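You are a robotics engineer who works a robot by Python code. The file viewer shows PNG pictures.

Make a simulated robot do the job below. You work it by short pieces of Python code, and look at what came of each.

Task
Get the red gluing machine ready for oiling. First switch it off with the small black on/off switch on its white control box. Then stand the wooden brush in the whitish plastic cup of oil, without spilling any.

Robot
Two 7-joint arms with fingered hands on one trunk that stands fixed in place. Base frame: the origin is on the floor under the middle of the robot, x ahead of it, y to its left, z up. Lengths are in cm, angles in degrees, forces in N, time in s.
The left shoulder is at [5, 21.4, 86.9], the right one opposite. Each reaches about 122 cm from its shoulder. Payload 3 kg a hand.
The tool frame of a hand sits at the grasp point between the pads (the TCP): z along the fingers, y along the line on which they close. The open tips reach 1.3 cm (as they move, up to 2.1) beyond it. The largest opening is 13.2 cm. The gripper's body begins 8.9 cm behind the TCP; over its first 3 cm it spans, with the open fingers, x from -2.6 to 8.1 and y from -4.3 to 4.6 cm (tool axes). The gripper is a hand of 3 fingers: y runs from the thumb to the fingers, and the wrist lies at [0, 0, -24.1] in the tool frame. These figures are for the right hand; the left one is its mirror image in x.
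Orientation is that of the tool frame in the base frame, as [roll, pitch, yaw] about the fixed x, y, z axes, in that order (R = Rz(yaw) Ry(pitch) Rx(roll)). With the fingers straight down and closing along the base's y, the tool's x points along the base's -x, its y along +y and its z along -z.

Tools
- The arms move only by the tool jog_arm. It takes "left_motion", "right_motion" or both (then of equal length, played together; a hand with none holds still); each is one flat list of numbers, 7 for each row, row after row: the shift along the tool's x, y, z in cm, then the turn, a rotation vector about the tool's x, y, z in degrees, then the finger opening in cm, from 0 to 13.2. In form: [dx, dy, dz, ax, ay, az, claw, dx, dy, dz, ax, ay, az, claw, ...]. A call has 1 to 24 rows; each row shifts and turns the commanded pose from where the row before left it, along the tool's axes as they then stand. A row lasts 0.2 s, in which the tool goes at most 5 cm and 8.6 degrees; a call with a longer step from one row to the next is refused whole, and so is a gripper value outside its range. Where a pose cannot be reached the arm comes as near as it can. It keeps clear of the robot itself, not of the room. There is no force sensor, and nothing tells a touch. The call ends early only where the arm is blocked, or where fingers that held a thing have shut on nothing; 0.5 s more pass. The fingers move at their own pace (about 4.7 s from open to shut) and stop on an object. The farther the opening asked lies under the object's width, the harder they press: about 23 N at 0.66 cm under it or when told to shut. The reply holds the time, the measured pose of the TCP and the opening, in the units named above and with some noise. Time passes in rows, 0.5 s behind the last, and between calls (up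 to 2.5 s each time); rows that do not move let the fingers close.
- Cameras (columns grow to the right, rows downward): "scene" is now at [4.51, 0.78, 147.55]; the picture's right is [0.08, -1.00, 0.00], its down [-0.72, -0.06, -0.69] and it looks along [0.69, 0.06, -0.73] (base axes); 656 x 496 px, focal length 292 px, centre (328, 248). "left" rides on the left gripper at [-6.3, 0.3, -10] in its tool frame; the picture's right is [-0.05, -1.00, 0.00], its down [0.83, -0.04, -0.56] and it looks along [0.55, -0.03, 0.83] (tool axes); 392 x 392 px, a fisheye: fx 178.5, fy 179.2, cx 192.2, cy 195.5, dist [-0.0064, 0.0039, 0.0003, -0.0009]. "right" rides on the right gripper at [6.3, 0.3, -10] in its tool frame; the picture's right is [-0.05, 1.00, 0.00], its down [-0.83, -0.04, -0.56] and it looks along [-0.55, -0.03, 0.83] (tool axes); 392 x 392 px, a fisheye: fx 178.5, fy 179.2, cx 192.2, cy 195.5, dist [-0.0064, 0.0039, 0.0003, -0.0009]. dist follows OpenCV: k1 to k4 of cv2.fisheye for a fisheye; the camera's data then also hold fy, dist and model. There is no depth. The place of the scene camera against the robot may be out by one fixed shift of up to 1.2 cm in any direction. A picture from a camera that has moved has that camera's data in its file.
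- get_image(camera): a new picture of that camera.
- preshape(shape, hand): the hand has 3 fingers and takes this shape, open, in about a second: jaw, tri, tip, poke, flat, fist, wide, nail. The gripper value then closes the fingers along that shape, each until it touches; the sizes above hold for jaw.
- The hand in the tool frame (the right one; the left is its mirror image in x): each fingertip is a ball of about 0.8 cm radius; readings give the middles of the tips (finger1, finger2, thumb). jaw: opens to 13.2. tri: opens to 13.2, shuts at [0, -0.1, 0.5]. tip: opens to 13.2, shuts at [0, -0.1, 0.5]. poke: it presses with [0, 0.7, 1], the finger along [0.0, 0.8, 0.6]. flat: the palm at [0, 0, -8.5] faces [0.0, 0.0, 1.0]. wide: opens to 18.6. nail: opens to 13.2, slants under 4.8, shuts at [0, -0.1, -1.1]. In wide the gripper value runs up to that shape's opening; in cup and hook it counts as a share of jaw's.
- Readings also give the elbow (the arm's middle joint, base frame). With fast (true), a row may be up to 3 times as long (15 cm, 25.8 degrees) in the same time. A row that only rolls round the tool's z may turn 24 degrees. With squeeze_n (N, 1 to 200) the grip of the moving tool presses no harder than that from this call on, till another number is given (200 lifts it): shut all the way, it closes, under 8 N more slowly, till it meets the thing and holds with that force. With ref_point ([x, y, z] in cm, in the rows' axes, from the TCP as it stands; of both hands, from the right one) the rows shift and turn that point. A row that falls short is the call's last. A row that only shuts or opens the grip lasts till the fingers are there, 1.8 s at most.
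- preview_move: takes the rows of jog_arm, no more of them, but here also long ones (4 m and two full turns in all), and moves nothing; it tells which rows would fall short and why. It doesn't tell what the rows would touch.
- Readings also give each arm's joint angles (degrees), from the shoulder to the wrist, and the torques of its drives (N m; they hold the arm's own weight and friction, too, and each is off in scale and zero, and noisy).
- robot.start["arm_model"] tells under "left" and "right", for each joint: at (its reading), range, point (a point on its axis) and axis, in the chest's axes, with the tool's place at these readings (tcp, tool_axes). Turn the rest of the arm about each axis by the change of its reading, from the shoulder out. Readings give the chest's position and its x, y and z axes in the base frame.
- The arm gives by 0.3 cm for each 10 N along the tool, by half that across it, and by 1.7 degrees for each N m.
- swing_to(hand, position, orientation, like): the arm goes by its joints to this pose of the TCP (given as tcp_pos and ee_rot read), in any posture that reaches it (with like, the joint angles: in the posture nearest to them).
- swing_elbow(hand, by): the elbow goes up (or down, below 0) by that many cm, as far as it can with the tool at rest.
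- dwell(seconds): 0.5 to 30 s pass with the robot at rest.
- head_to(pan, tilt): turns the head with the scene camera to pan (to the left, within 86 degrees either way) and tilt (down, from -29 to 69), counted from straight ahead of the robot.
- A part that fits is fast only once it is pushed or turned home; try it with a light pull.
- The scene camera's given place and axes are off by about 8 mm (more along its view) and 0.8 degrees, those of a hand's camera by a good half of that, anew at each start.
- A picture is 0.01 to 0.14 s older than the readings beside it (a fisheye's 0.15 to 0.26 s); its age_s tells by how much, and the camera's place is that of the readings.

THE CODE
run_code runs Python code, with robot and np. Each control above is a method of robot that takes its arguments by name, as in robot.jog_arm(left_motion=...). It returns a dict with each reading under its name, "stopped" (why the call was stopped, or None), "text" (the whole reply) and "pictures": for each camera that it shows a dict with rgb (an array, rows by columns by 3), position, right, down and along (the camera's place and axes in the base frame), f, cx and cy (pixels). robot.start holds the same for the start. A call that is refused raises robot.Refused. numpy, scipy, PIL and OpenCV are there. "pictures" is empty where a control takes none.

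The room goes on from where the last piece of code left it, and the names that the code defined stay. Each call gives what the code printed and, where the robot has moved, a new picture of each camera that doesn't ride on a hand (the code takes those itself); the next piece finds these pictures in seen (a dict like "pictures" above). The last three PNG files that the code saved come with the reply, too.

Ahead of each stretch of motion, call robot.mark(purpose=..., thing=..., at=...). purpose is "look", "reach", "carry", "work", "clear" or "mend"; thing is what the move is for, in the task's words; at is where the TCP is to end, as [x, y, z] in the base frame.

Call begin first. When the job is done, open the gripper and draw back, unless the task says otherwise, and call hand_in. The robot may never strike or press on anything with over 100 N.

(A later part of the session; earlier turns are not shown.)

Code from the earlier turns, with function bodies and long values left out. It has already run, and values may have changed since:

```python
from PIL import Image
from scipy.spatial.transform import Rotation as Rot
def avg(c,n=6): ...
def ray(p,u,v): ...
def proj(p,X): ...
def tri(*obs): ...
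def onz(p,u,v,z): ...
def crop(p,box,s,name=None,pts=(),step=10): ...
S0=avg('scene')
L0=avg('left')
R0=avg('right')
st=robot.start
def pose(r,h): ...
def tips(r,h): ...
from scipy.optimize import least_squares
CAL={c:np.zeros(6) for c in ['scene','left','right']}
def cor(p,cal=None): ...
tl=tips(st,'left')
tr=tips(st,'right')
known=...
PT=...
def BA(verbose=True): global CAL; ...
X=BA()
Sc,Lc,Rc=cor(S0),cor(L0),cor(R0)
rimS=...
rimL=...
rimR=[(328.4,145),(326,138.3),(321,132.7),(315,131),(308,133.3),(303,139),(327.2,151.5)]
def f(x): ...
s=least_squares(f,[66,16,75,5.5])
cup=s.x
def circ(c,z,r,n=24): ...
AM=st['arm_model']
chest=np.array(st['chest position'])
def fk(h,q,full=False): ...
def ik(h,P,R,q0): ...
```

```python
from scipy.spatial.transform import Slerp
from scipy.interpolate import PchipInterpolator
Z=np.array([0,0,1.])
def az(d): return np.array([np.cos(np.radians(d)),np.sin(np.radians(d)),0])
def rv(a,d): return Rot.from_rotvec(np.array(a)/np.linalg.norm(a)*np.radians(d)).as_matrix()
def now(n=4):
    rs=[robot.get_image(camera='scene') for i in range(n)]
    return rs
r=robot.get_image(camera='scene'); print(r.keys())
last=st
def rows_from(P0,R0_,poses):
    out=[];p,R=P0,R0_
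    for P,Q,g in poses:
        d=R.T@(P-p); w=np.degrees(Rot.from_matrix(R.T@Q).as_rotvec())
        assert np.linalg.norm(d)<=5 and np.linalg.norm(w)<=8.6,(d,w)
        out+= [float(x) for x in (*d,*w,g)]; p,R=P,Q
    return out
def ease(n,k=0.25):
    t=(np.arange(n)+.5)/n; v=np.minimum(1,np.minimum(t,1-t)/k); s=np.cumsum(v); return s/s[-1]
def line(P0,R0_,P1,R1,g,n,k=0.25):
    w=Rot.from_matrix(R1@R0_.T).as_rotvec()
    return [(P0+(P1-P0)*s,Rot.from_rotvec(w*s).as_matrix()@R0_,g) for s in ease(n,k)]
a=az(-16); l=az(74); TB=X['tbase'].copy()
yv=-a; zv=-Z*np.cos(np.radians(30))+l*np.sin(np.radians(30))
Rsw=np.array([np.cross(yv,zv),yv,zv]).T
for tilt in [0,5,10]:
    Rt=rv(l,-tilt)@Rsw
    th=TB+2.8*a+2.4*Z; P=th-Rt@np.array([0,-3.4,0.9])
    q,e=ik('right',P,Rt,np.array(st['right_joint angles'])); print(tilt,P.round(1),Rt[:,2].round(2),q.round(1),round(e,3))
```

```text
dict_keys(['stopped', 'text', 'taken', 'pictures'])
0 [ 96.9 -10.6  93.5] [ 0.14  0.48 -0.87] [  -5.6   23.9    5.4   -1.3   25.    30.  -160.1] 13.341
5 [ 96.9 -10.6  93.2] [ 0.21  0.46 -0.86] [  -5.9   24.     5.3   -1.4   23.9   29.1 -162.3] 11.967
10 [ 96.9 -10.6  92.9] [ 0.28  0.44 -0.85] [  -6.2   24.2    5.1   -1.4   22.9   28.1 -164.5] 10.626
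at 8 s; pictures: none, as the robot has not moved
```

```python
def prev(h,poses,start=None):
    p,R=start or pose(last,h); out=[]
    for P,Q,g in poses:
        out+=[float(x) for x in (*(R.T@(P-p)),*np.degrees(Rot.from_matrix(R.T@Q).as_rotvec()),g)]; p,R=P,Q
    return robot.preview_move(**{h+'_motion':out})
for tilt in [0,10,20,30]:
    Rt=rv(l,-tilt)@Rsw
    th=TB+2.8*a+2.4*Z; P=th-Rt@np.array([0,-3.4,0.9])
    r=prev('right',[(P-10*Rt[:,2],Rt,5),(P,Rt,5)]); print(tilt,r['text'])
    q,e=ik('right',P,Rt,np.array(st['right_joint angles'])); print(q.round(1),e)
print(r.keys())
```

```text
0 right hand would fall short: row 1, 2 (row 1: joint 6 at its end (1 is at the shoulder); short by 11.2 cm and 24.0 degrees; no clear posture reaches the last pose from here; it does with the tool turned by [-7.0, -25.0, -15.0] degrees about the base axes)
right fingertips at the last pose, as now bent (base frame): [[89.6, -9.2, 92.6], [90.2, -7.2, 93.8], [104.2, -12.3, 93.2]]
[  -5.6   23.9    5.4   -1.3   25.    30.  -160.1] 13.341132827213785
10 right hand would fall short: row 1, 2 (row 1: the arm can't take that pose from this posture; short by 4.9 cm and 11.0 degrees; no clear posture reaches the last pose from here; it does with the tool turned by [-2.0, -13.0, -7.0] degrees about the base axes)
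right fingertips at the last pose, as now bent (base frame): [[89.8, -9.2, 90.7], [90.2, -7.2, 91.9], [104.1, -12.3, 93.9]]
[  -6.2   24.2    5.1   -1.4   22.9   28.1 -164.5] 10.626246408726624
20 every row is in reach
right fingertips at the last pose, as now bent (base frame): [[90.3, -9.4, 88.9], [90.5, -7.3, 90.0], [103.8, -12.2, 94.6]]
[  -6.7   24.6    4.9   -1.5   21.2   26.  -168.8] 8.070695687744648
30 every row is in reach
right fingertips at the last pose, as now bent (base frame): [[91.1, -9.6, 87.2], [91.1, -7.4, 88.2], [103.5, -12.1, 95.2]]
[  -6.3   25.1    4.    -1.8   19.8   23.7 -172. ] 5.74791552674182
dict_keys(['stopped', 'text', 'every row is in reach', 'right fingertips at the last pose, as now bent (base frame)', 'pictures'])
at 10 s; pictures: scene
```

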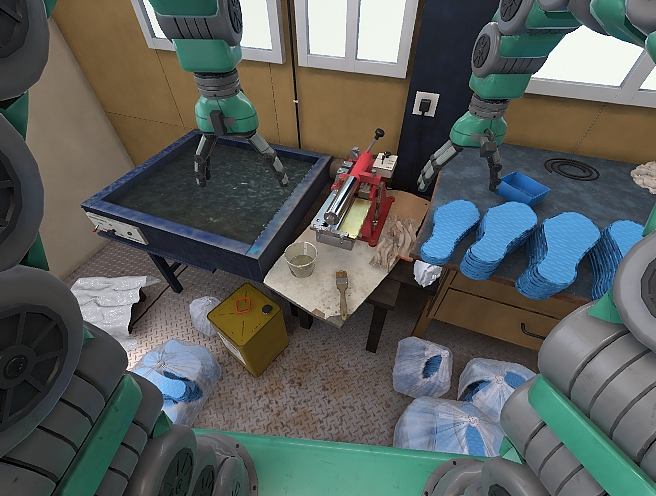

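```python
print('sole1 heel',tri((Sc,432,258),(Rc,200,77)),'toe',tri((Sc,463,200),(Rc,150,216)))
print('sole2 heel',tri((Sc,482,261),(Rc,125,55)))
Rd=np.diag([-1.,1,-1])
F1=np.array([1.2,7.42,0.5])
for tilt in [30,35,40]:
    Rt=rv(Z,10)@rv([0,1,0],-tilt)@Rd
    c=TB+3.5*a+2.4*Z; P=c-Rt@F1; Ps=TB-4.5*l+7.5*Z-Rt@F1
    r=prev('right',[(Ps,Rt,13.2),(P,Rt,13.2),(P+np.array([2,0,0]),Rt,13.2)]); print(tilt,Ps.round(1),P.round(1),r['text'])
```

```text
sole1 heel (array([ 51.57, -20.2 ,  93.19]), [0.44, 0.44]) toe (array([ 73.94, -31.21,  94.11]), [0.53, 0.53])
sole2 heel (array([ 47.85, -29.01,  97.56]), [0.3, 0.3])
30 [ 98.5 -21.8  98.9] [103.1 -18.4  93.8] right hand would fall short: row 1, 2, 3 (row 1: the arm can't take that pose from this posture; short by 3.0 cm and 2.0 degrees; no clear posture reaches the last pose from here; it does with the tool turned by [3.0, -15.0, 0.0] degrees about the base axes)
right fingertips at the last pose, as now bent (base frame): [[103.0, -11.2, 92.8], [105.1, -10.8, 94.0], [106.6, -25.7, 93.5]]
35 [ 98.4 -21.8  99. ] [103.  -18.5  93.9] right hand would fall short: row 2, 3 (row 2: the arm can't take that pose from this posture; short by 4.9 cm and 0.0 degrees; no clear posture reaches the last pose from here; it does with the tool turned by [3.0, -15.0, 0.0] degrees about the base axes)
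right fingertips at the last pose, as now bent (base frame): [[103.0, -11.2, 92.8], [105.0, -10.8, 94.2], [106.5, -25.7, 93.6]]
40 [ 98.3 -21.8  99. ] [102.9 -18.5  93.9] right hand would fall short: row 3 (row 3: the arm can't take that pose from this posture; short by 2.0 cm and 0.0 degrees; no clear posture reaches the last pose from here; it does with the tool turned by [10.0, -9.0, 7.0] degrees about the base axes)
right fingertips at the last pose, as now bent (base frame): [[103.0, -11.2, 92.8], [104.8, -10.9, 94.4], [106.5, -25.7, 93.6]]
at 13 s; pictures: scene
```

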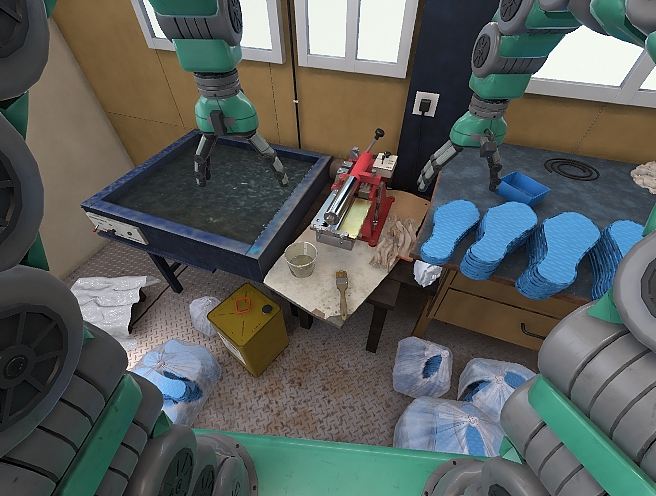

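```python
Rsw=rv([0,1,0],-42)@Rd
Ps=TB-1.0*a-4.0*l+7.5*Z-Rsw@F1
p0,R0_=pose(last,'right')
path=line(p0,R0_,Ps,Rsw,13.2,14)
rows=rows_from(p0,R0_,path)
pv=robot.preview_move(right_motion=rows); print(pv['text'])
assert 'short' not in pv['text']
robot.mark(purpose='reach',thing='small black on/off switch',at=[float(x) for x in Ps])
last=robot.jog_arm(right_motion=rows); print(last['text'])
def snap(c,n=6):
    robot.get_image(camera=c); p=avg(c,n); p['cam']=c; return p
R1=snap('right'); S1=snap('scene'); rd1=last
crop(cor(R1),(0,0,392,392),2,'a.png',step=50)
crop(cor(R1),(220,60,360,200),7,'r.png',pts=[X[n] for n in ['FL','FR','BL','BR','tbase','ttip','knob']])
```

```text
every row is in reach
right fingertips at the last pose, as now bent (base frame): [[95.6, -13.8, 97.9], [97.4, -13.8, 99.5], [96.4, -28.7, 98.8]]
t: 17.9
left_tcp_pos: [49.28, 20.45, 114.95]
left_ee_rot: [180.0, 0.0, -180.0]
left_finger_gap: 13.18
left_shape: jaw
left_fingertips: [[-1.22, 7.39, 0.47], [1.22, 7.44, 0.5], [-0.04, -7.44, 0.35]]
left_joint angles: [1.5, 2.3, -1.8, 19.8, 3.6, 31.3, 89.1]
left_joint torques: [-0.15, -10.88, 1.33, -3.54, 0.15, -0.22, 0.02]
left_elbow: [24.62, 20.34, 147.94]
right_tcp_pos: [96.16, -21.13, 99.14]
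right_ee_rot: [-179.7, 41.9, 179.9]
right_finger_gap: 13.18
right_shape: jaw
right_fingertips: [[1.16, 7.47, 0.48], [-1.25, 7.39, 0.51], [-0.01, -7.58, 0.36]]
right_joint angles: [-20.3, 19.0, 13.8, 8.7, -12.9, 14.5, -92.9]
right_joint torques: [-2.13, -20.95, -2.02, -5.93, -0.19, -0.55, 0.04]
right_elbow: [52.66, -20.18, 124.97]
right joints allow a turn about the tool's z of: [270.0, -80.0]
chest position: [0.03, -0.01, 95.36]
chest axes: [[1.0, 0.0, 0.0], [0.0, 1.0, 0.0], [0.0, 0.0, 1.0]]
head pan, tilt: [4.6, 46.6]
at 19 s; pictures: scene, a.png, r.png
```

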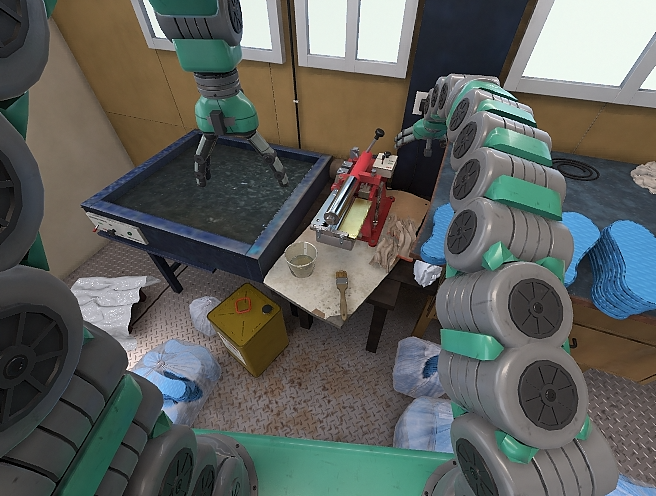

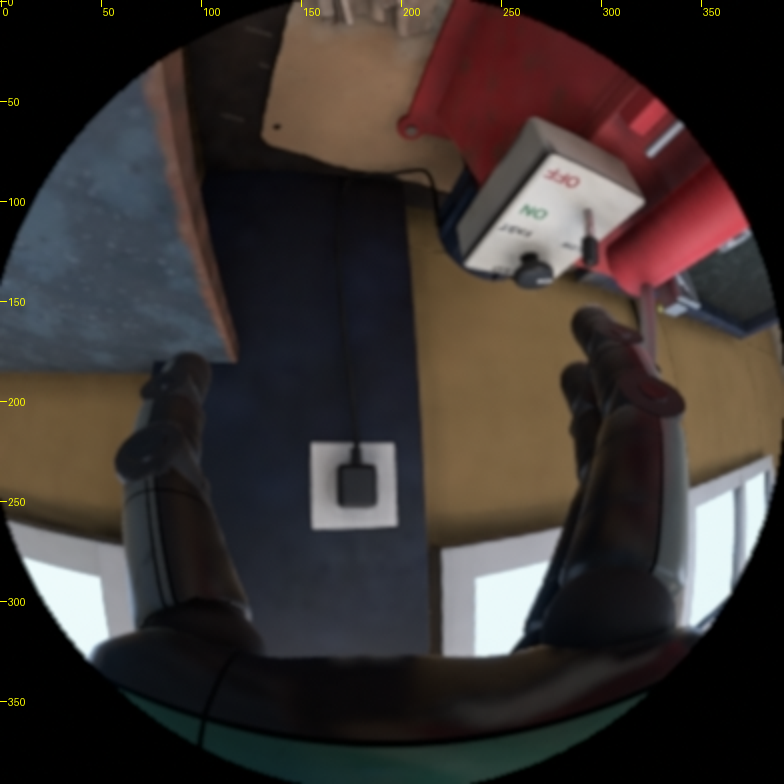

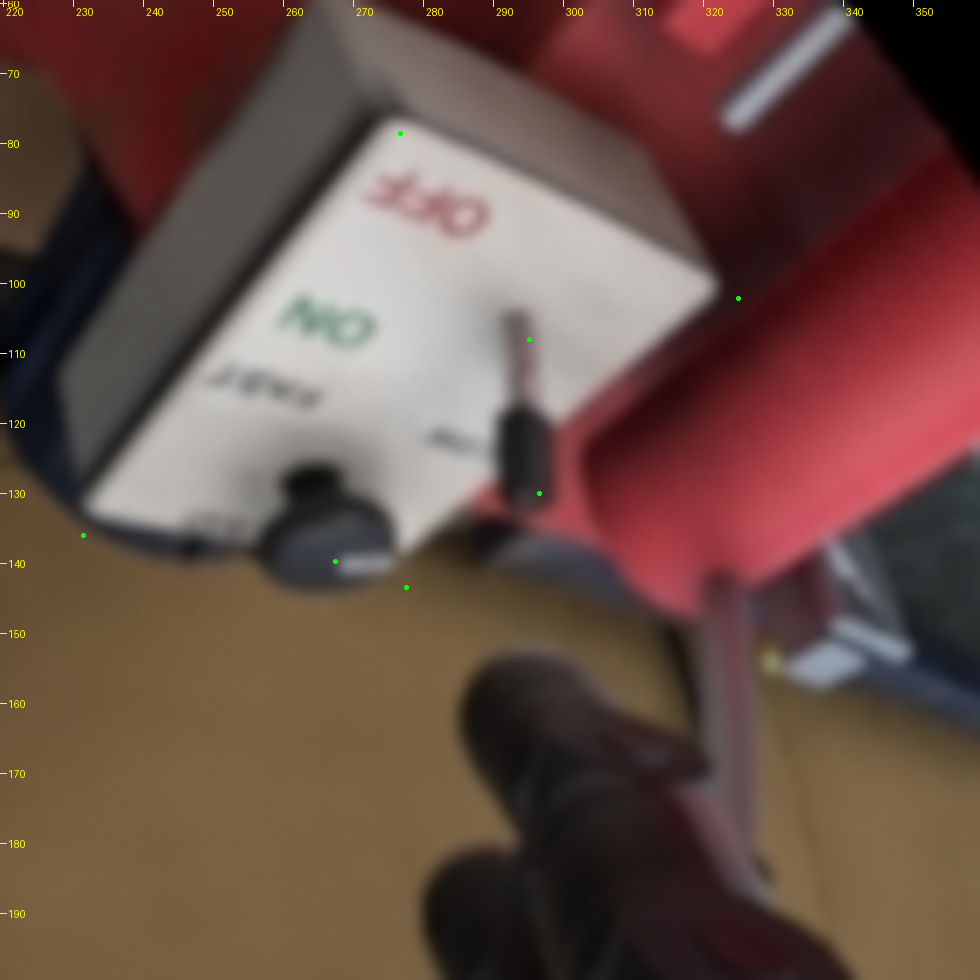

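```python
PT['FL'].append((R1,322.3,100.3));PT['FR'].append((R1,275,75.7));PT['BR'].append((R1,231,132.3));PT['BL'].append((R1,276,139.5))
PT['tbase'].append((R1,293.2,105.3));PT['ttip'].append((R1,294.7,128));PT['knob'].append((R1,266.3,138.3))
PT['hbase']=[(S0,382.3,159),(R0,239,270.3),(R1,294.2,119)]
PT['kbase']=[(S0,386.7,156.5),(R0,231,273.7),(R1,264,129)]
X=BA()
S1c=cor(S1)
crop(S1c,(360,110,440,180),12,'s.png',pts=tips(last,'right'),step=5)
a=(X['BL']-X['FL'])+(X['BR']-X['FR']); a[2]=0; a/=np.linalg.norm(a); l=np.cross(Z,a); TB=X['tbase'].copy()
def box(P): d=np.array(P)-TB; return np.array([d@a,d@l,d[2]]).round(2)
print(np.degrees(np.arctan2(a[1],a[0])))
for n in ['FL','FR','BL','BR','hbase','ttip','knob','kbase','lever','bolt']: print(n,box(X[n]))
print([box(t) for t in tips(last,'right')])
```

```text
cost 15.530567953350019 80
scene [-1.07 -0.08  0.15 -0.24  0.71  1.33]
left [-0.12  0.14  0.16  0.71  0.12 -0.16]
right [ 0.26 -0.2  -0.04 -0.07  0.47  0.33]
hole [49.99  0.17 66.8 ] [0.2  0.17 0.39] [[-0.0, 0.1], [0.2, -0.1], [0.1, 0.0]]
htip [4.824e+01 4.000e-02 6.622e+01] [0.19 0.17 0.39] [[-0.4, -0.3], [0.1, -0.0], [-0.4, -0.3]]
ferr [62.85  1.42 66.39] [0.23 0.18 0.41] [[-0.1, 0.2], [0.3, -0.4], [0.1, -0.3]]
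paper [48.67  5.76 65.72] [0.2  0.18 0.41] [[0.4, -0.1], [-0.4, 0.2], [0.0, 0.1]]
patch [52.21  9.01 65.83] [0.21 0.18 0.41] [[-0.3, 0.0], [0.2, 0.1], [-0.1, 0.1]]
tcorner [46.88  0.75 65.14] [0.2  0.18 0.4 ] [[0.6, -0.1], [-0.6, 0.3], [0.1, 0.2]]
tleft [60.85 27.86 65.87] [0.31 0.25 0.64] [[-0.2, 0.0], [0.1, -0.0]]
bristle [67.35  1.88 66.17] [0.26 0.18 0.42] [[0.0, 0.2], [0.2, -0.2], [0.1, -0.1]]
FL [96.37 -6.93 89.64] [0.23 0.21 0.23] [[-0.1, -0.2], [-0.1, 0.0], [0.0, -0.1]]
FR [ 94.42 -13.61  89.61] [0.25 0.16 0.29] [[0.1, 0.1], [0.1, -0.0], [-0.0, 0.0]]
BR [103.77 -16.43  89.76] [0.72 0.18 0.49] [[0.2, 0.2], [0.1, -0.6], [0.0, 0.3]]
BL [105.3   -9.57  89.75] [0.47 0.24 0.31] [[0.1, 0.4], [-0.2, -0.8], [0.0, 0.5]]
tbase [ 97.72 -10.4   89.94] [0.29 0.2  0.27] [[0.0, 0.1], [-0.0, -0.0], [0.0, 0.1]]
ttip [ 98.74 -10.55  92.25] [0.32 0.21 0.24] [[-0.0, -0.1], [0.1, 0.3], [-0.0, -0.1]]
knob [102.69 -12.33  91.19] [0.47 0.22 0.32] [[-0.0, -0.3], [0.1, 0.2], [-0.0, -0.2]]
lever [ 99.76  -8.39 100.2 ] [0.74 0.22 0.37] [[0.0, -0.1], [0.0, -0.1]]
bolt [86.77 -6.71 94.1 ] [0.49 0.2  0.36] [[0.0, 0.1], [0.0, 0.1]]
foot [81.55 -9.31 67.01] [0.51 0.23 0.69] [[0.0, 0.1], [0.0, 0.0]]
b1 [21.93 -7.58  1.37] [0.7  0.44 2.31] [[-0.0, 0.1], [-0.0, 0.1]]
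b2 [16.2  17.1   0.58] [0.79 0.57 2.37] [[-0.0, 0.1], [-0.0, 0.1]]
b3 [  3.06 -24.58   0.9 ] [1.13 0.6  2.6 ] [[-0.0, 0.2], [0.0, 0.2]]
b4 [-7.29 24.84  1.85] [1.26 0.73 2.53] [[0.0, -0.0], [0.0, -0.0]]
hbase [ 98.4  -10.46  91.32] [0.31 0.21 0.25] [[0.1, -0.2], [0.0, -0.3], [-0.0, 0.0]]
kbase [102.66 -12.32  89.84] [0.47 0.22 0.34] [[-0.3, -0.0], [-0.4, 0.2], [0.1, -0.1]]
[[-0.3, -0.3], [0.7, 0.3], [-0.4, -0.3], [-0.2, 0.0], [0.1, 0.1], [-0.2, 0.0], [0.0, -0.4], [0.8, 0.4], [0.5, 0.2], [1.1, -0.6], [-0.6, 0.4], [-0.8, 0.7]]
-16.63481468930826
FL [-2.29  2.93 -0.31]
FR [-2.25 -4.03 -0.33]
BL [ 7.02  2.96 -0.2 ]
BR [ 7.52 -4.05 -0.18]
hbase [0.67 0.14 1.38]
ttip [1.02 0.14 2.31]
knob [ 5.31 -0.43  1.25]
kbase [ 5.28 -0.43 -0.1 ]
lever [ 1.38  2.5  10.26]
bolt [-11.55   0.4    4.15]
[array([-1.05, -3.72,  8.03]), array([ 0.71, -3.28,  9.62]), array([  3.94, -17.94,   8.96])]
at 19 s; pictures: s.png
```

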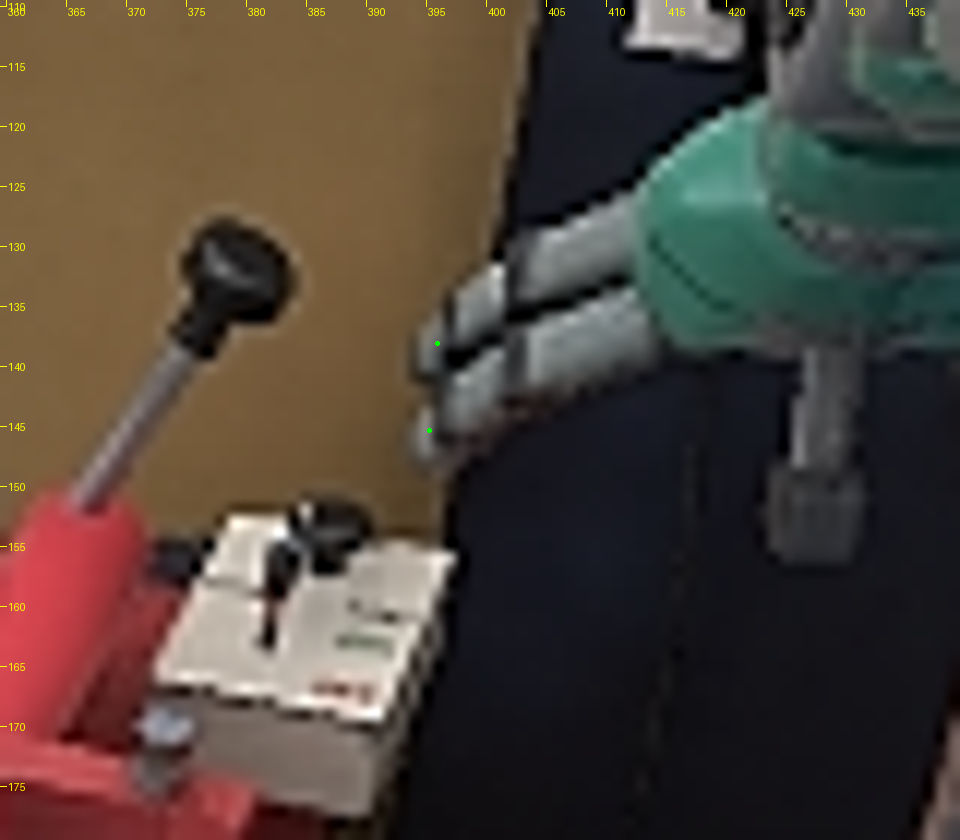

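```python
def unbox(s,ll,h): return TB+s*a+ll*l+h*Z
def bez(ctrl,s):
    c=[np.array(x,float) for x in ctrl]
    while len(c)>1: c=[c[i]*(1-s)+c[i+1]*s for i in range(len(c)-1)]
    return c[0]
p0,R0_=pose(last,'right')
ctrl=[p0,unbox(3.0,-2.6,4.0)-Rsw@F1,unbox(3.1,0.35,2.3)-Rsw@F1]
path=[(bez(ctrl,s),Rsw,13.2) for s in ease(8,.35)]
rows=rows_from(p0,R0_,path)
pv=robot.preview_move(right_motion=rows); print(pv['text'])
assert 'short' not in pv['text']
robot.mark(purpose='reach',thing='small black on/off switch',at=[float(x) for x in ctrl[-1]])
last=robot.jog_arm(right_motion=rows); print(last['stopped'],last['right_tcp_pos'],last['right_ee_rot'],last['right_fingertips'])
print([box(t) for t in tips(last,'right')])
R2=snap('right'); S2=snap('scene'); rd2=last
crop(cor(R2),(220,90,360,230),7,'r.png',pts=[X[n] for n in ['FL','FR','BL','BR','tbase','ttip','knob']]+tips(last,'right'))
crop(cor(S2),(360,110,440,180),12,'s.png',pts=tips(last,'right'),step=5)
```

```text
every row is in reach
right fingertips at the last pose, as now bent (base frame): [[100.8, -11.0, 92.3], [102.5, -11.0, 93.9], [101.7, -25.9, 93.1]]
None [101.24, -18.37, 93.3] [179.3, 42.0, 179.9] [[1.16, 7.47, 0.48], [-1.25, 7.39, 0.51], [-0.01, -7.58, 0.36]]
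[array([2.95, 0.36, 2.29]), array([4.71, 0.8 , 3.88]), array([  8.1 , -13.81,   3.03])]
at 25 s; pictures: scene, r.png, s.png
```

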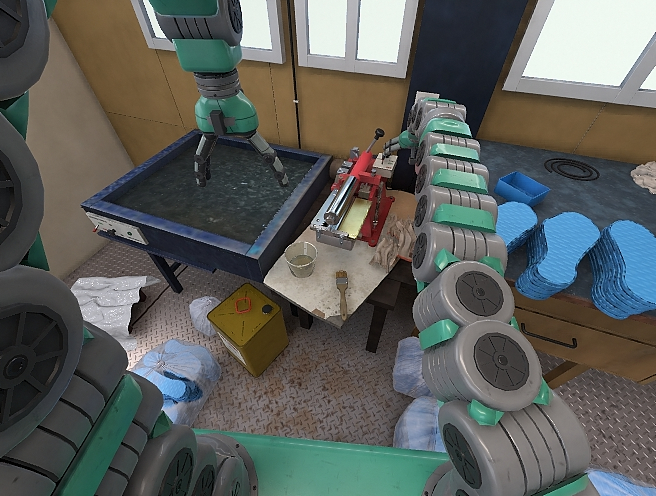

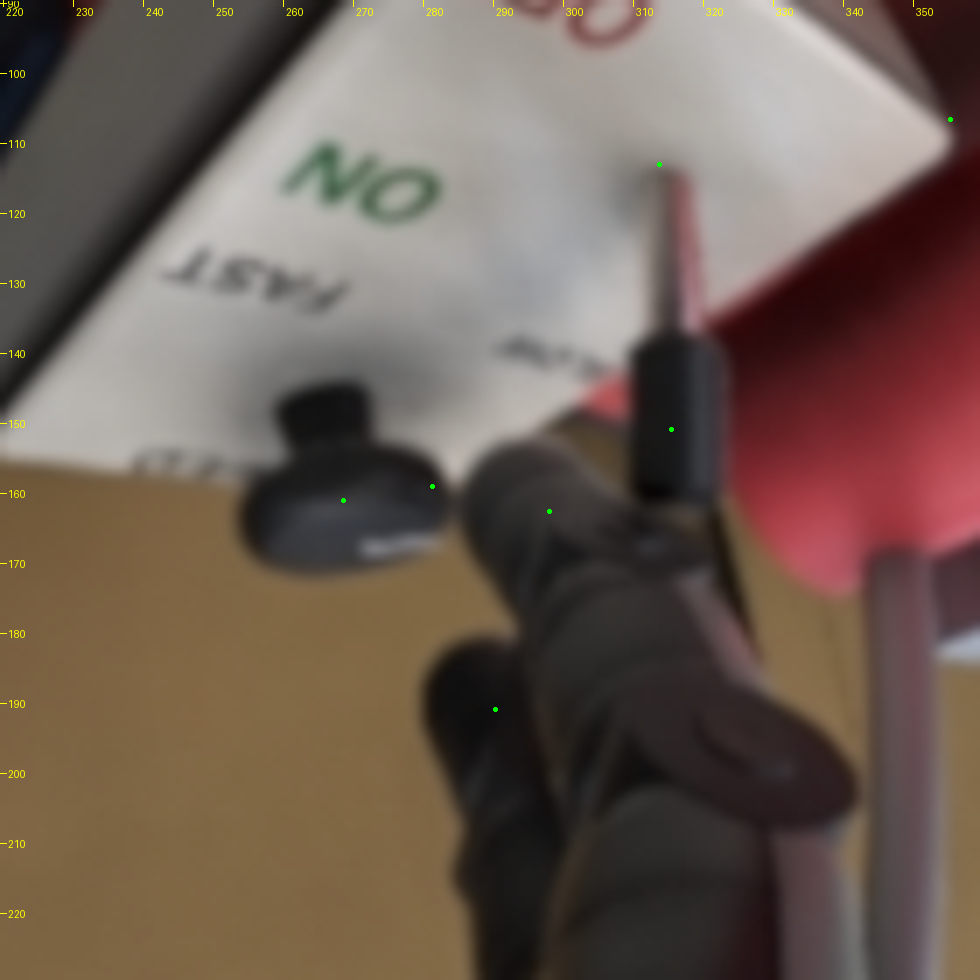

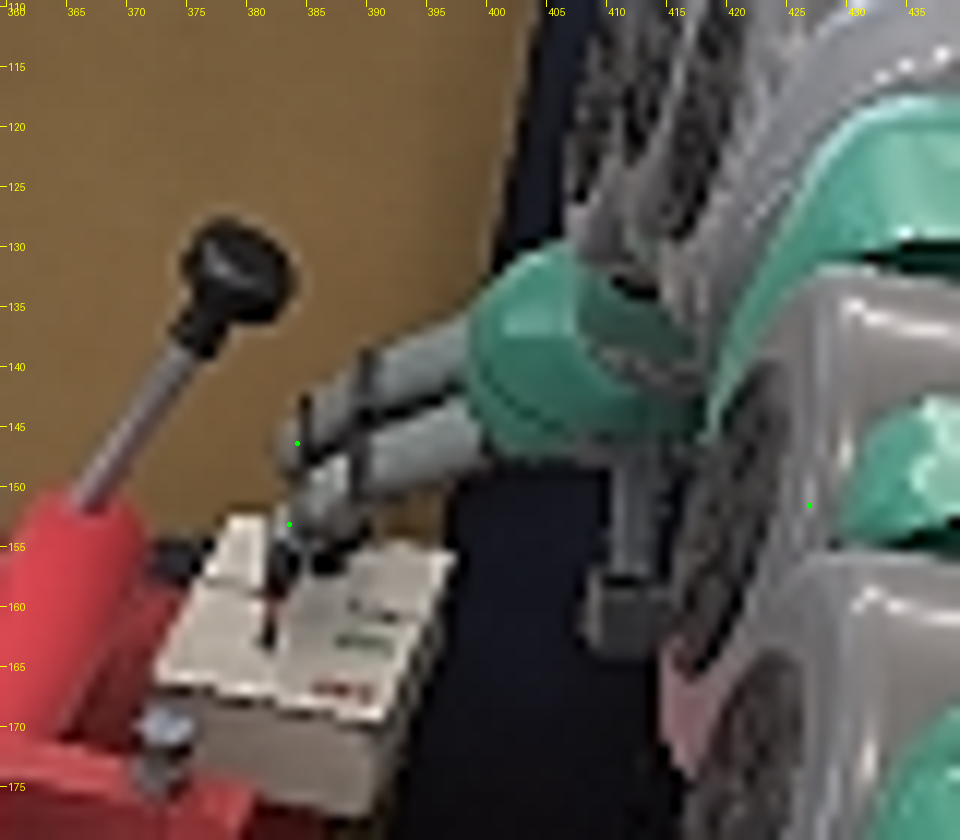

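```python
p0,R0_=pose(last,'right')
P1=p0-1.9*a+0.05*Z
robot.mark(purpose='work',thing='small black on/off switch',at=[float(x) for x in P1])
last=robot.jog_arm(right_motion=rows_from(p0,R0_,line(p0,R0_,P1,R0_,13.2,6))); print(last['stopped'],last['right_tcp_pos'],last['right_ee_rot'],last['right_fingertips'])
print([box(t) for t in tips(last,'right')]); print(rd2['right_joint torques'],last['right_joint torques'])
R3=snap('right'); S3=snap('scene'); rd3=last
crop(cor(R3),(220,90,360,230),7,'r.png',pts=[X[n] for n in ['FL','FR','BL','BR','tbase','ttip','knob']]+tips(last,'right')+[unbox(0,.14,2.5),unbox(-1.02,.14,2.31)])
crop(cor(S3),(360,110,440,180),12,'s.png',pts=tips(last,'right'),step=5)
```

```text
None [99.61, -17.95, 93.5] [179.3, 42.1, 180.0] [[1.16, 7.47, 0.48], [-1.25, 7.39, 0.51], [-0.01, -7.58, 0.36]]
[array([1.25, 0.29, 2.49]), array([3.01, 0.73, 4.08]), array([  6.44, -13.87,   3.23])]
[-3.14, -22.32, -0.27, -3.74, -0.16, -0.35, 0.04] [-2.28, -22.24, -1.18, -4.23, -0.12, -0.87, -0.01]
at 26 s; pictures: scene, r.png, s.png
```

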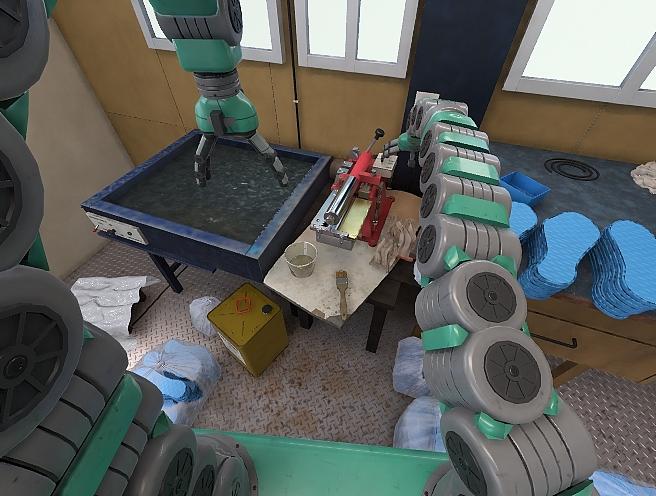

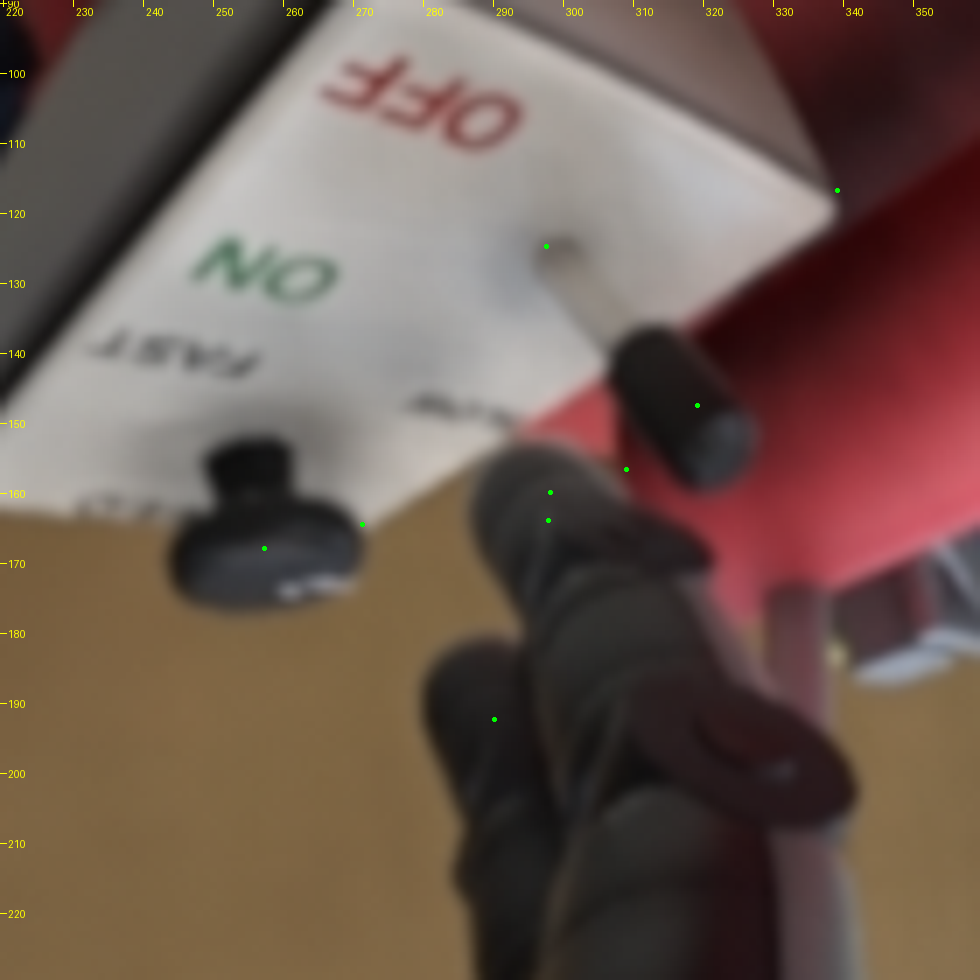

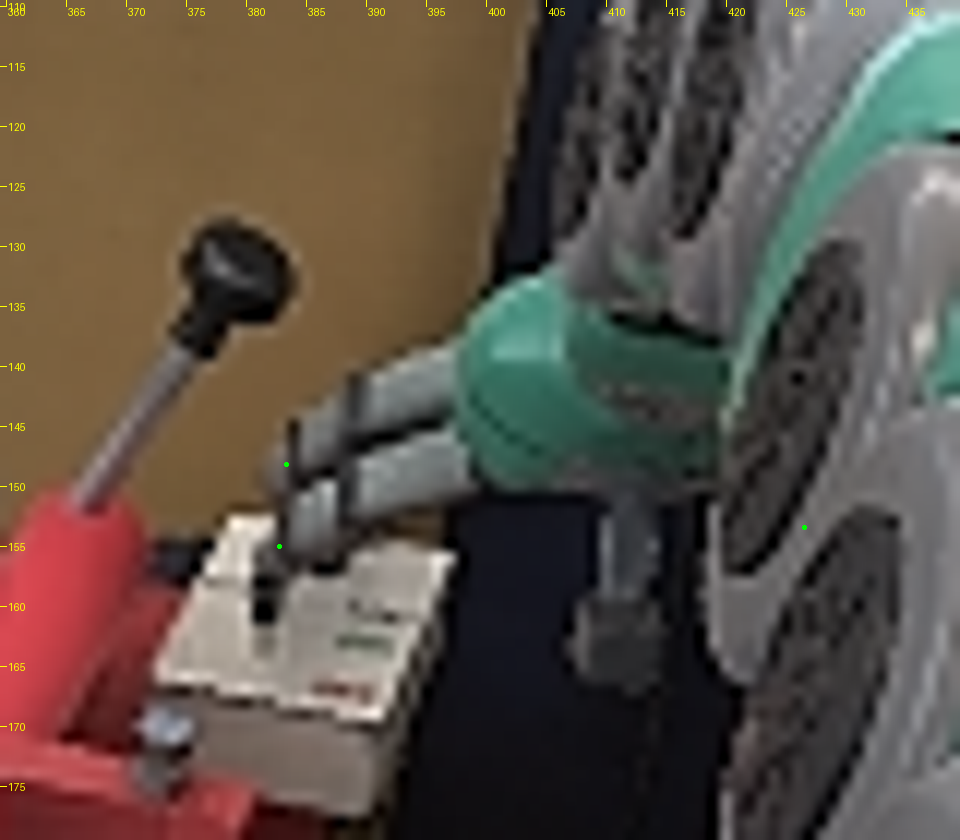

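```python
bd=X['bristle']-X['htip']; bd[2]=0; BL=np.linalg.norm(bd); bd/=BL; print(BL,np.degrees(np.arctan2(bd[1],bd[0])))
G=X['bristle']-14.0*bd; G[2]=66.0
Rg=np.array([bd,np.cross(-Z,bd),-Z]).T
def Rplace(psi,lean):
    z=az(psi)*np.cos(np.radians(lean))-Z*np.sin(np.radians(lean))
    x=-Z*np.cos(np.radians(lean))-az(psi)*np.sin(np.radians(lean))
    return np.array([x,np.cross(z,x),z]).T
pl,Rl=pose(last,'left')
print(np.degrees(Rot.from_matrix(Rg@Rl.T).as_rotvec()))
for psi in [-25,-35,-50]:
    Rp=Rplace(psi,18); E=np.array([68.6,16,66.2]); Pp=E-14*Rp[:,0]
    Rm=rv(Z,70)@Rg@rv([0,1,0],-35)
    seq=[(G+8*Z,Rg,4),(G,Rg,4),(G+np.array([-5,2,18]),Rg,2),(np.array([52,14,90]),Rm,2),(Pp+11*Z,Rp,2),(Pp,Rp,2),(Pp-15*Rp[:,2],Rp,5)]
    print(psi,Pp.round(1),Rm[:,0].round(2),prev('left',seq)['text'])
```

```text
19.193385494025698 5.478893730614441
[-5.11328706e-16  1.06863357e-14 -1.74521106e+02]
-25 [72.5 14.2 79.5] [ 0.21  0.79 -0.57] left hand would fall short: row 7 (row 7: joint 4 at its end (1 is at the shoulder); short by 8.1 cm and 0.0 degrees; no clear posture reaches the last pose from here; it does with the tool turned by [-4.0, 2.0, -14.0] degrees about the base axes)
left fingertips at the last pose, as now bent (base frame): [[63.4, 26.6, 85.1], [62.8, 26.9, 82.8], [56.7, 13.3, 84.0]]
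-35 [72.1 13.5 79.5] [ 0.21  0.79 -0.57] every row is in reach
left fingertips at the last pose, as now bent (base frame): [[65.3, 27.3, 85.1], [64.7, 27.8, 82.8], [56.4, 15.4, 84.0]]
-50 [71.4 12.7 79.5] [ 0.21  0.79 -0.57] every row is in reach
left fingertips at the last pose, as now bent (base frame): [[68.4, 27.8, 85.1], [67.9, 28.3, 82.8], [56.6, 18.6, 84.0]]
at 26 s; pictures: scene
```

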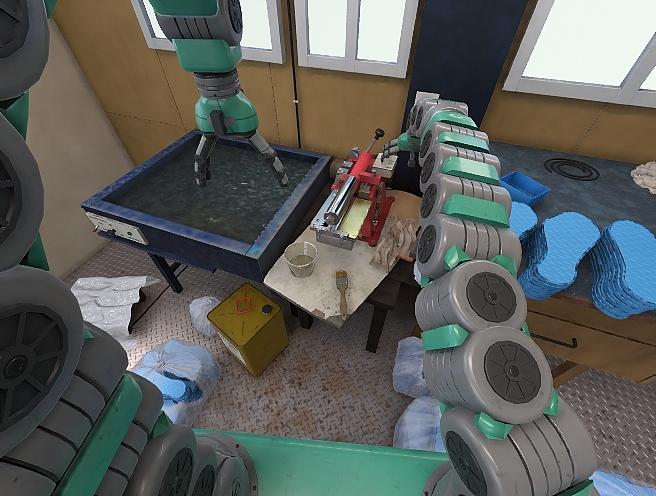

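```python
p0,R0_=pose(last,'right'); Ph=np.array([60.,-23,110])
ctrl=[p0,p0-2*a-5*l+8*Z,Ph+np.array([16,0,0]),Ph]
def arc(ctrl,ss):
    t=np.linspace(0,1,400); P=np.array([bez(ctrl,x) for x in t]); L=np.r_[0,np.cumsum(np.linalg.norm(np.diff(P,axis=0),axis=1))]
    return [bez(ctrl,np.interp(s*L[-1],L,t)) for s in ss]
def sm(x): x=np.clip(x,0,1); return x*x*(3-2*x)
ss=ease(15,.3)
w=Rot.from_matrix(Rd@R0_.T).as_rotvec()
path=[(P,Rot.from_rotvec(w*sm((s-.15)/.85)).as_matrix()@R0_,13.2) for P,s in zip(arc(ctrl,ss),ss)]
print([box(P+R@F1).tolist() for P,R,g in path[:5]])
rows=rows_from(p0,R0_,path)
pv=robot.preview_move(right_motion=rows); print(pv['text']); assert 'short' not in pv['text']
robot.mark(purpose='clear',thing='small black on/off switch',at=Ph.tolist())
last=robot.jog_arm(right_motion=rows); print(last['stopped'],last['right_tcp_pos'],last['right_ee_rot'])
R4=snap('right'); S4=snap('scene')
im=Image.new('RGB',(1400,700)); im.paste(crop(S0,(360,140,410,190),14,step=5),(0,0)); im.paste(crop(S4,(360,140,410,190),14,step=5),(700,0)); im.save('s.png')
crop(cor(R4),(235,60,325,150),11,'r.png',pts=[X['hole'],X['ferr'],X['paper']])
```

```text
[[1.14, -0.01, 2.84], [0.67, -0.73, 3.97], [-0.45, -1.87, 5.7], [-2.5, -3.36, 7.85], [-5.62, -5.11, 10.22]]
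every row is in reach
right fingertips at the last pose, as now bent (base frame): [[58.7, -15.3, 109.5], [61.1, -15.3, 109.5], [59.9, -30.2, 109.6]]
None [59.82, -22.76, 110.13] [-179.8, 0.2, -180.0]
at 30 s; pictures: scene, s.png, r.png
```

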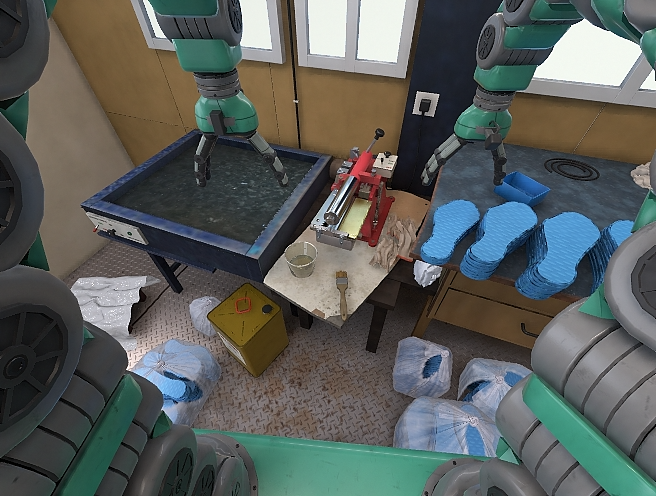

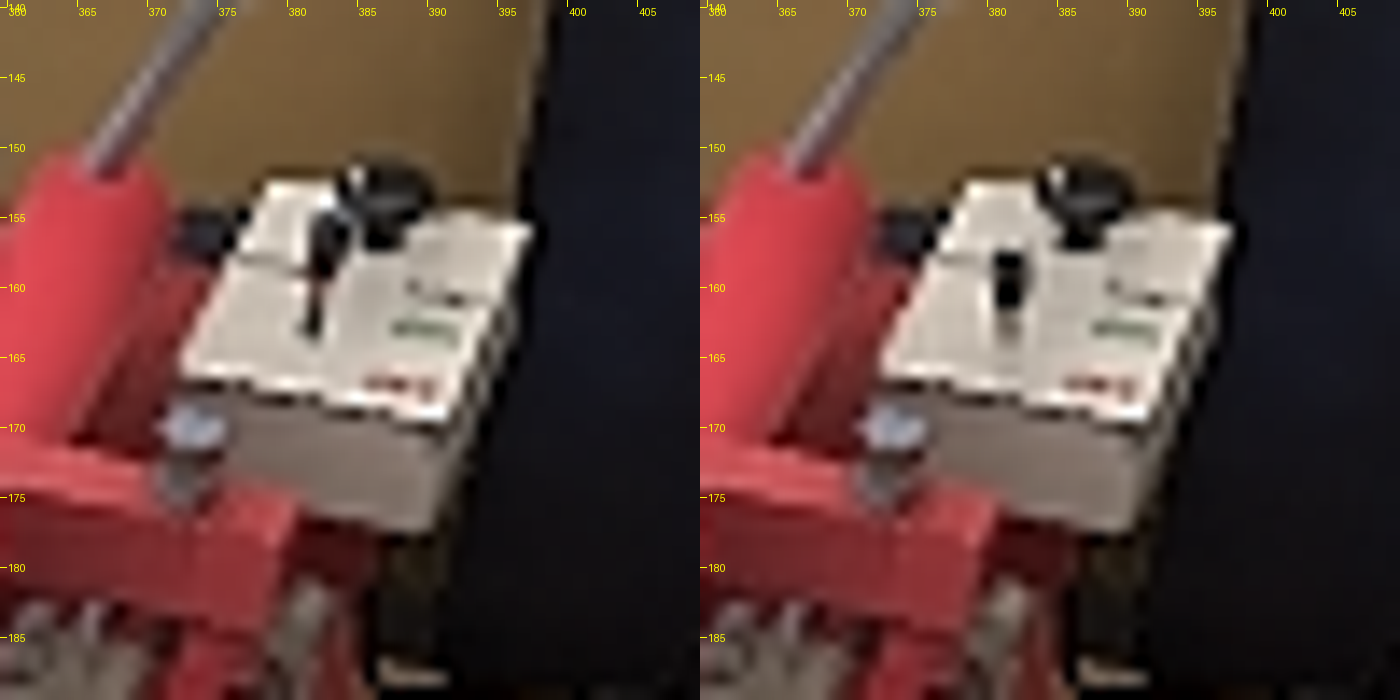

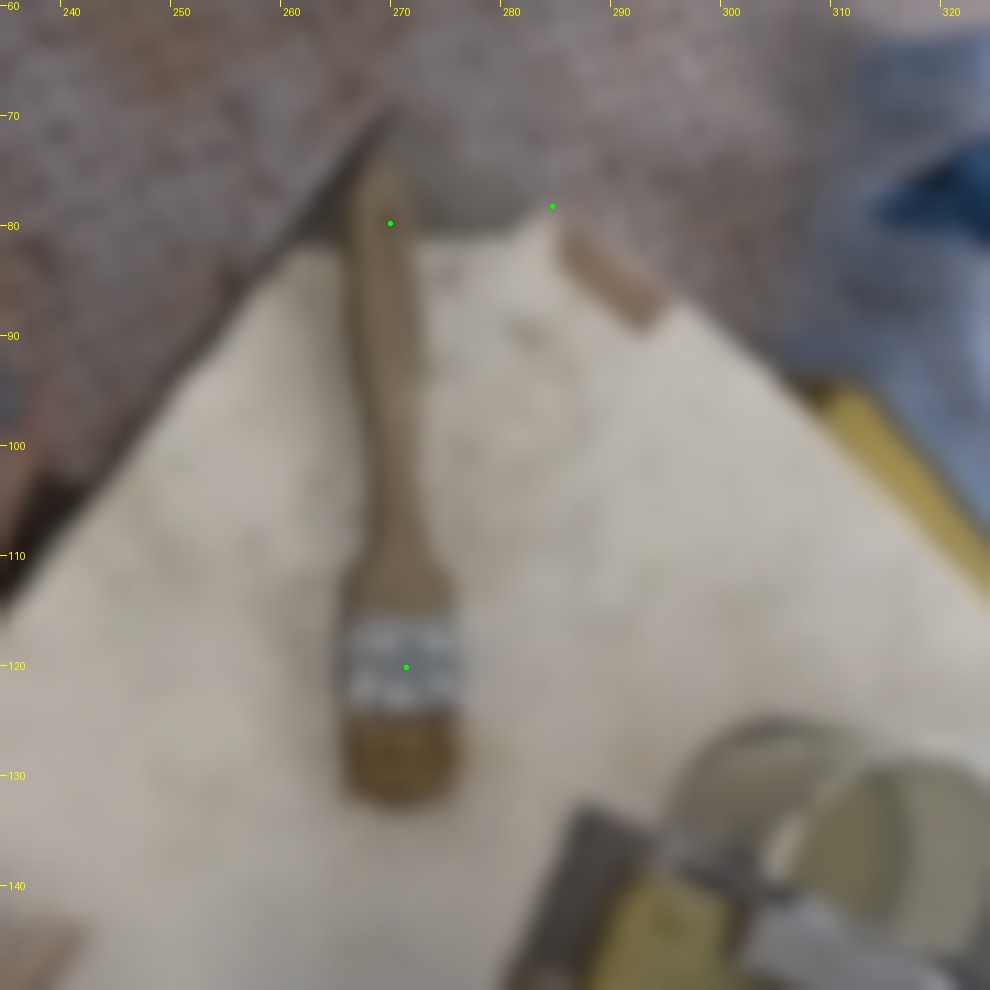

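```python
Pg=np.array([G[0],G[1],71.3])
robot.mark(purpose='reach',thing='wooden brush',at=[float(x) for x in Pg])
last=robot.preshape(shape='nail',hand='left')
p0,R0_=pose(last,'left')
ctrl=[p0,np.array([49.,8,104]),np.array([51.5,0.5,90]),Pg]
ss=ease(24,.3); sr=ease(24,.14)
w=Rot.from_matrix(Rg@R0_.T).as_rotvec(); print(np.degrees(w))
path=[(P,Rot.from_rotvec(w*s).as_matrix()@R0_,3.4) for P,s in zip(arc(ctrl,ss),sr)]
rows=rows_from(p0,R0_,path)
pv=robot.preview_move(left_motion=rows); print(pv['text']); assert 'short' not in pv['text']
last=robot.jog_arm(left_motion=rows); print(last['text'])
L5=snap('left'); R5=snap('right'); S5=snap('scene'); rd5=last
crop(cor(L5),(0,0,392,392),3,'l.png',pts=[X[n] for n in ['hole','ferr','paper','patch','htip','bristle','tcorner']]+tips(last,'left'),step=20)
crop(cor(R5),(235,50,345,160),9,'r.png',pts=tips(last,'left'))
```

```text
[-5.11328706e-16  1.06863357e-14 -1.74521106e+02]
every row is in reach
left fingertips at the last pose, as now bent (base frame): [[52.9, -6.9, 70.8], [55.2, -6.7, 70.8], [52.6, 8.1, 70.9]]
t: 35.8
left_tcp_pos: [53.29, 0.57, 71.35]
left_ee_rot: [-179.9, -0.2, 5.4]
left_finger_gap: 3.47
left_shape: nail
left_fingertips: [[-1.19, 2.52, -1.07], [1.22, 2.54, -1.05], [-0.04, -2.6, -1.19]]
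left_joint angles: [-33.3, 14.3, 15.0, 26.6, -41.7, 11.3, -36.4]
left_joint torques: [0.0, -15.54, -2.35, -1.33, 0.07, -0.05, 0.07]
left_elbow: [45.25, 9.79, 121.89]
right_tcp_pos: [59.82, -22.75, 110.14]
right_ee_rot: [-179.8, 0.1, -180.0]
right_finger_gap: 13.15
right_shape: jaw
right_fingertips: [[1.16, 7.47, 0.48], [-1.25, 7.39, 0.51], [-0.01, -7.58, 0.36]]
right_joint angles: [-19.4, 7.0, 13.3, 15.0, -25.1, 32.0, -83.7]
right_joint torques: [-2.61, -14.63, -3.33, -2.88, -0.25, -0.3, 0.01]
right_elbow: [35.19, -25.0, 142.42]
left joints allow a turn about the tool's z of: [140.0, -260.0]
chest position: [0.03, -0.01, 95.36]
chest axes: [[1.0, 0.0, 0.0], [0.0, 1.0, 0.0], [0.0, 0.0, 1.0]]
head pan, tilt: [4.6, 46.6]
at 36 s; pictures: scene, l.png, r.png
```

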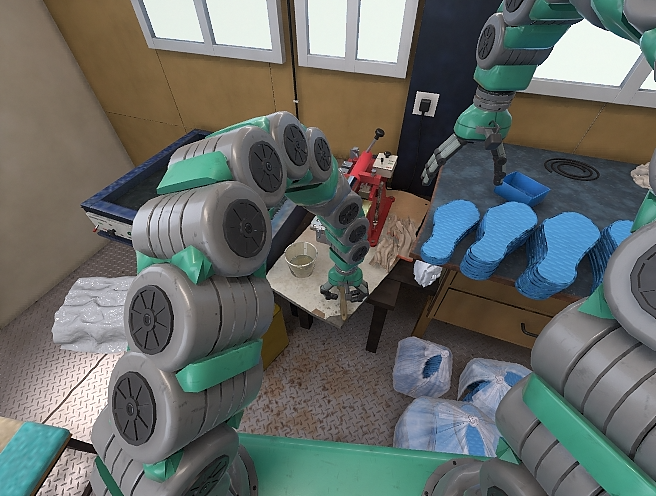

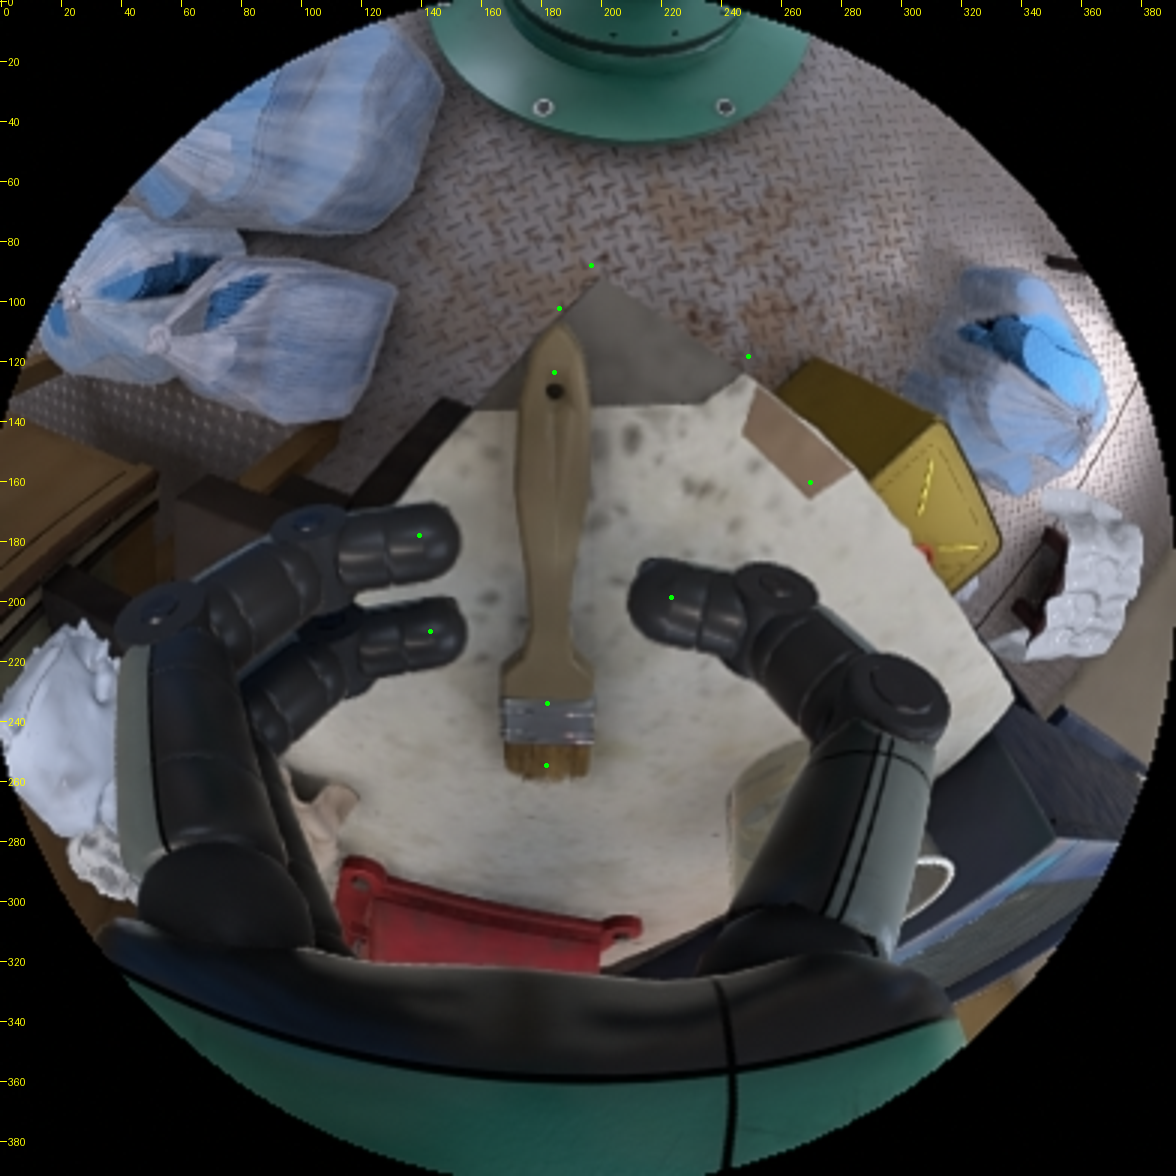

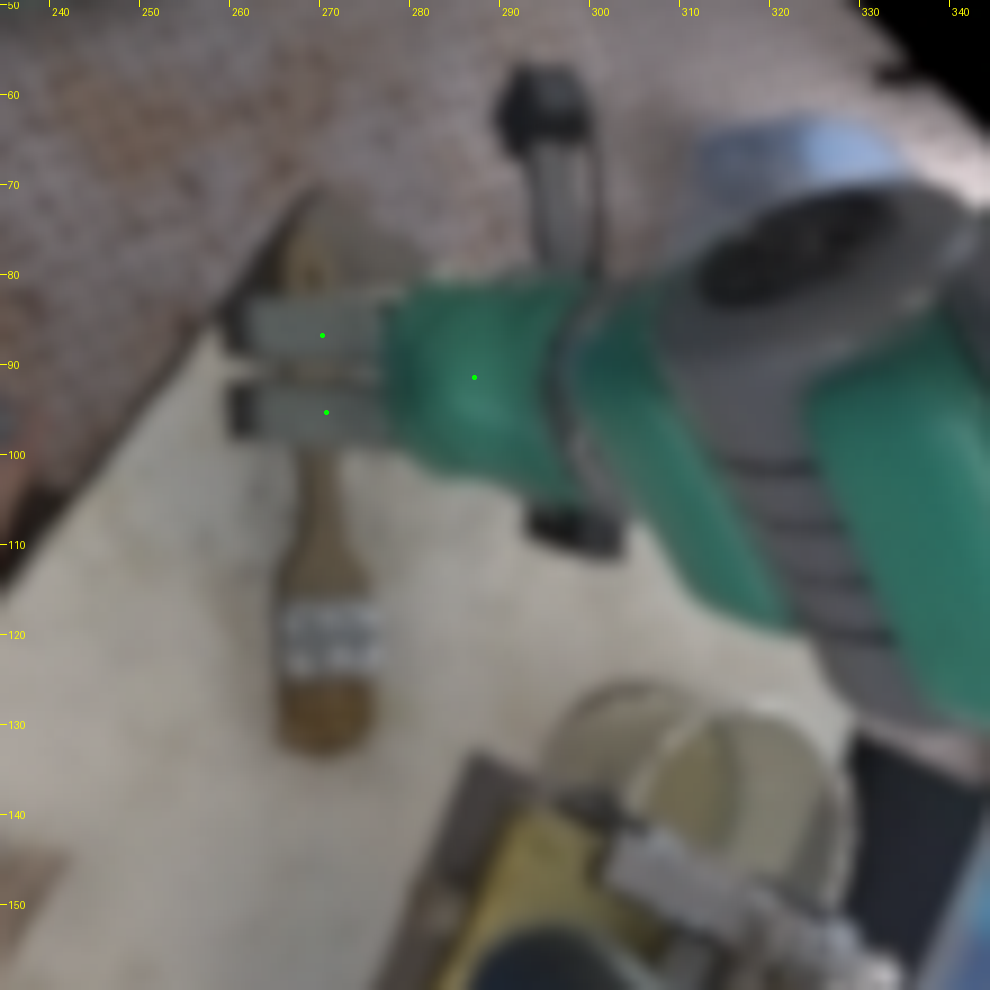

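```python
crop(cor(L5),(140,80,290,230),7,'l.png')
crop(cor(L5),(100,150,260,310),7,'l2.png')
crop(cor(S5),(310,255,380,330),12,'s.png',pts=tips(last,'left'))
```

```text
at 36 s; pictures: l.png, l2.png, s.png
```

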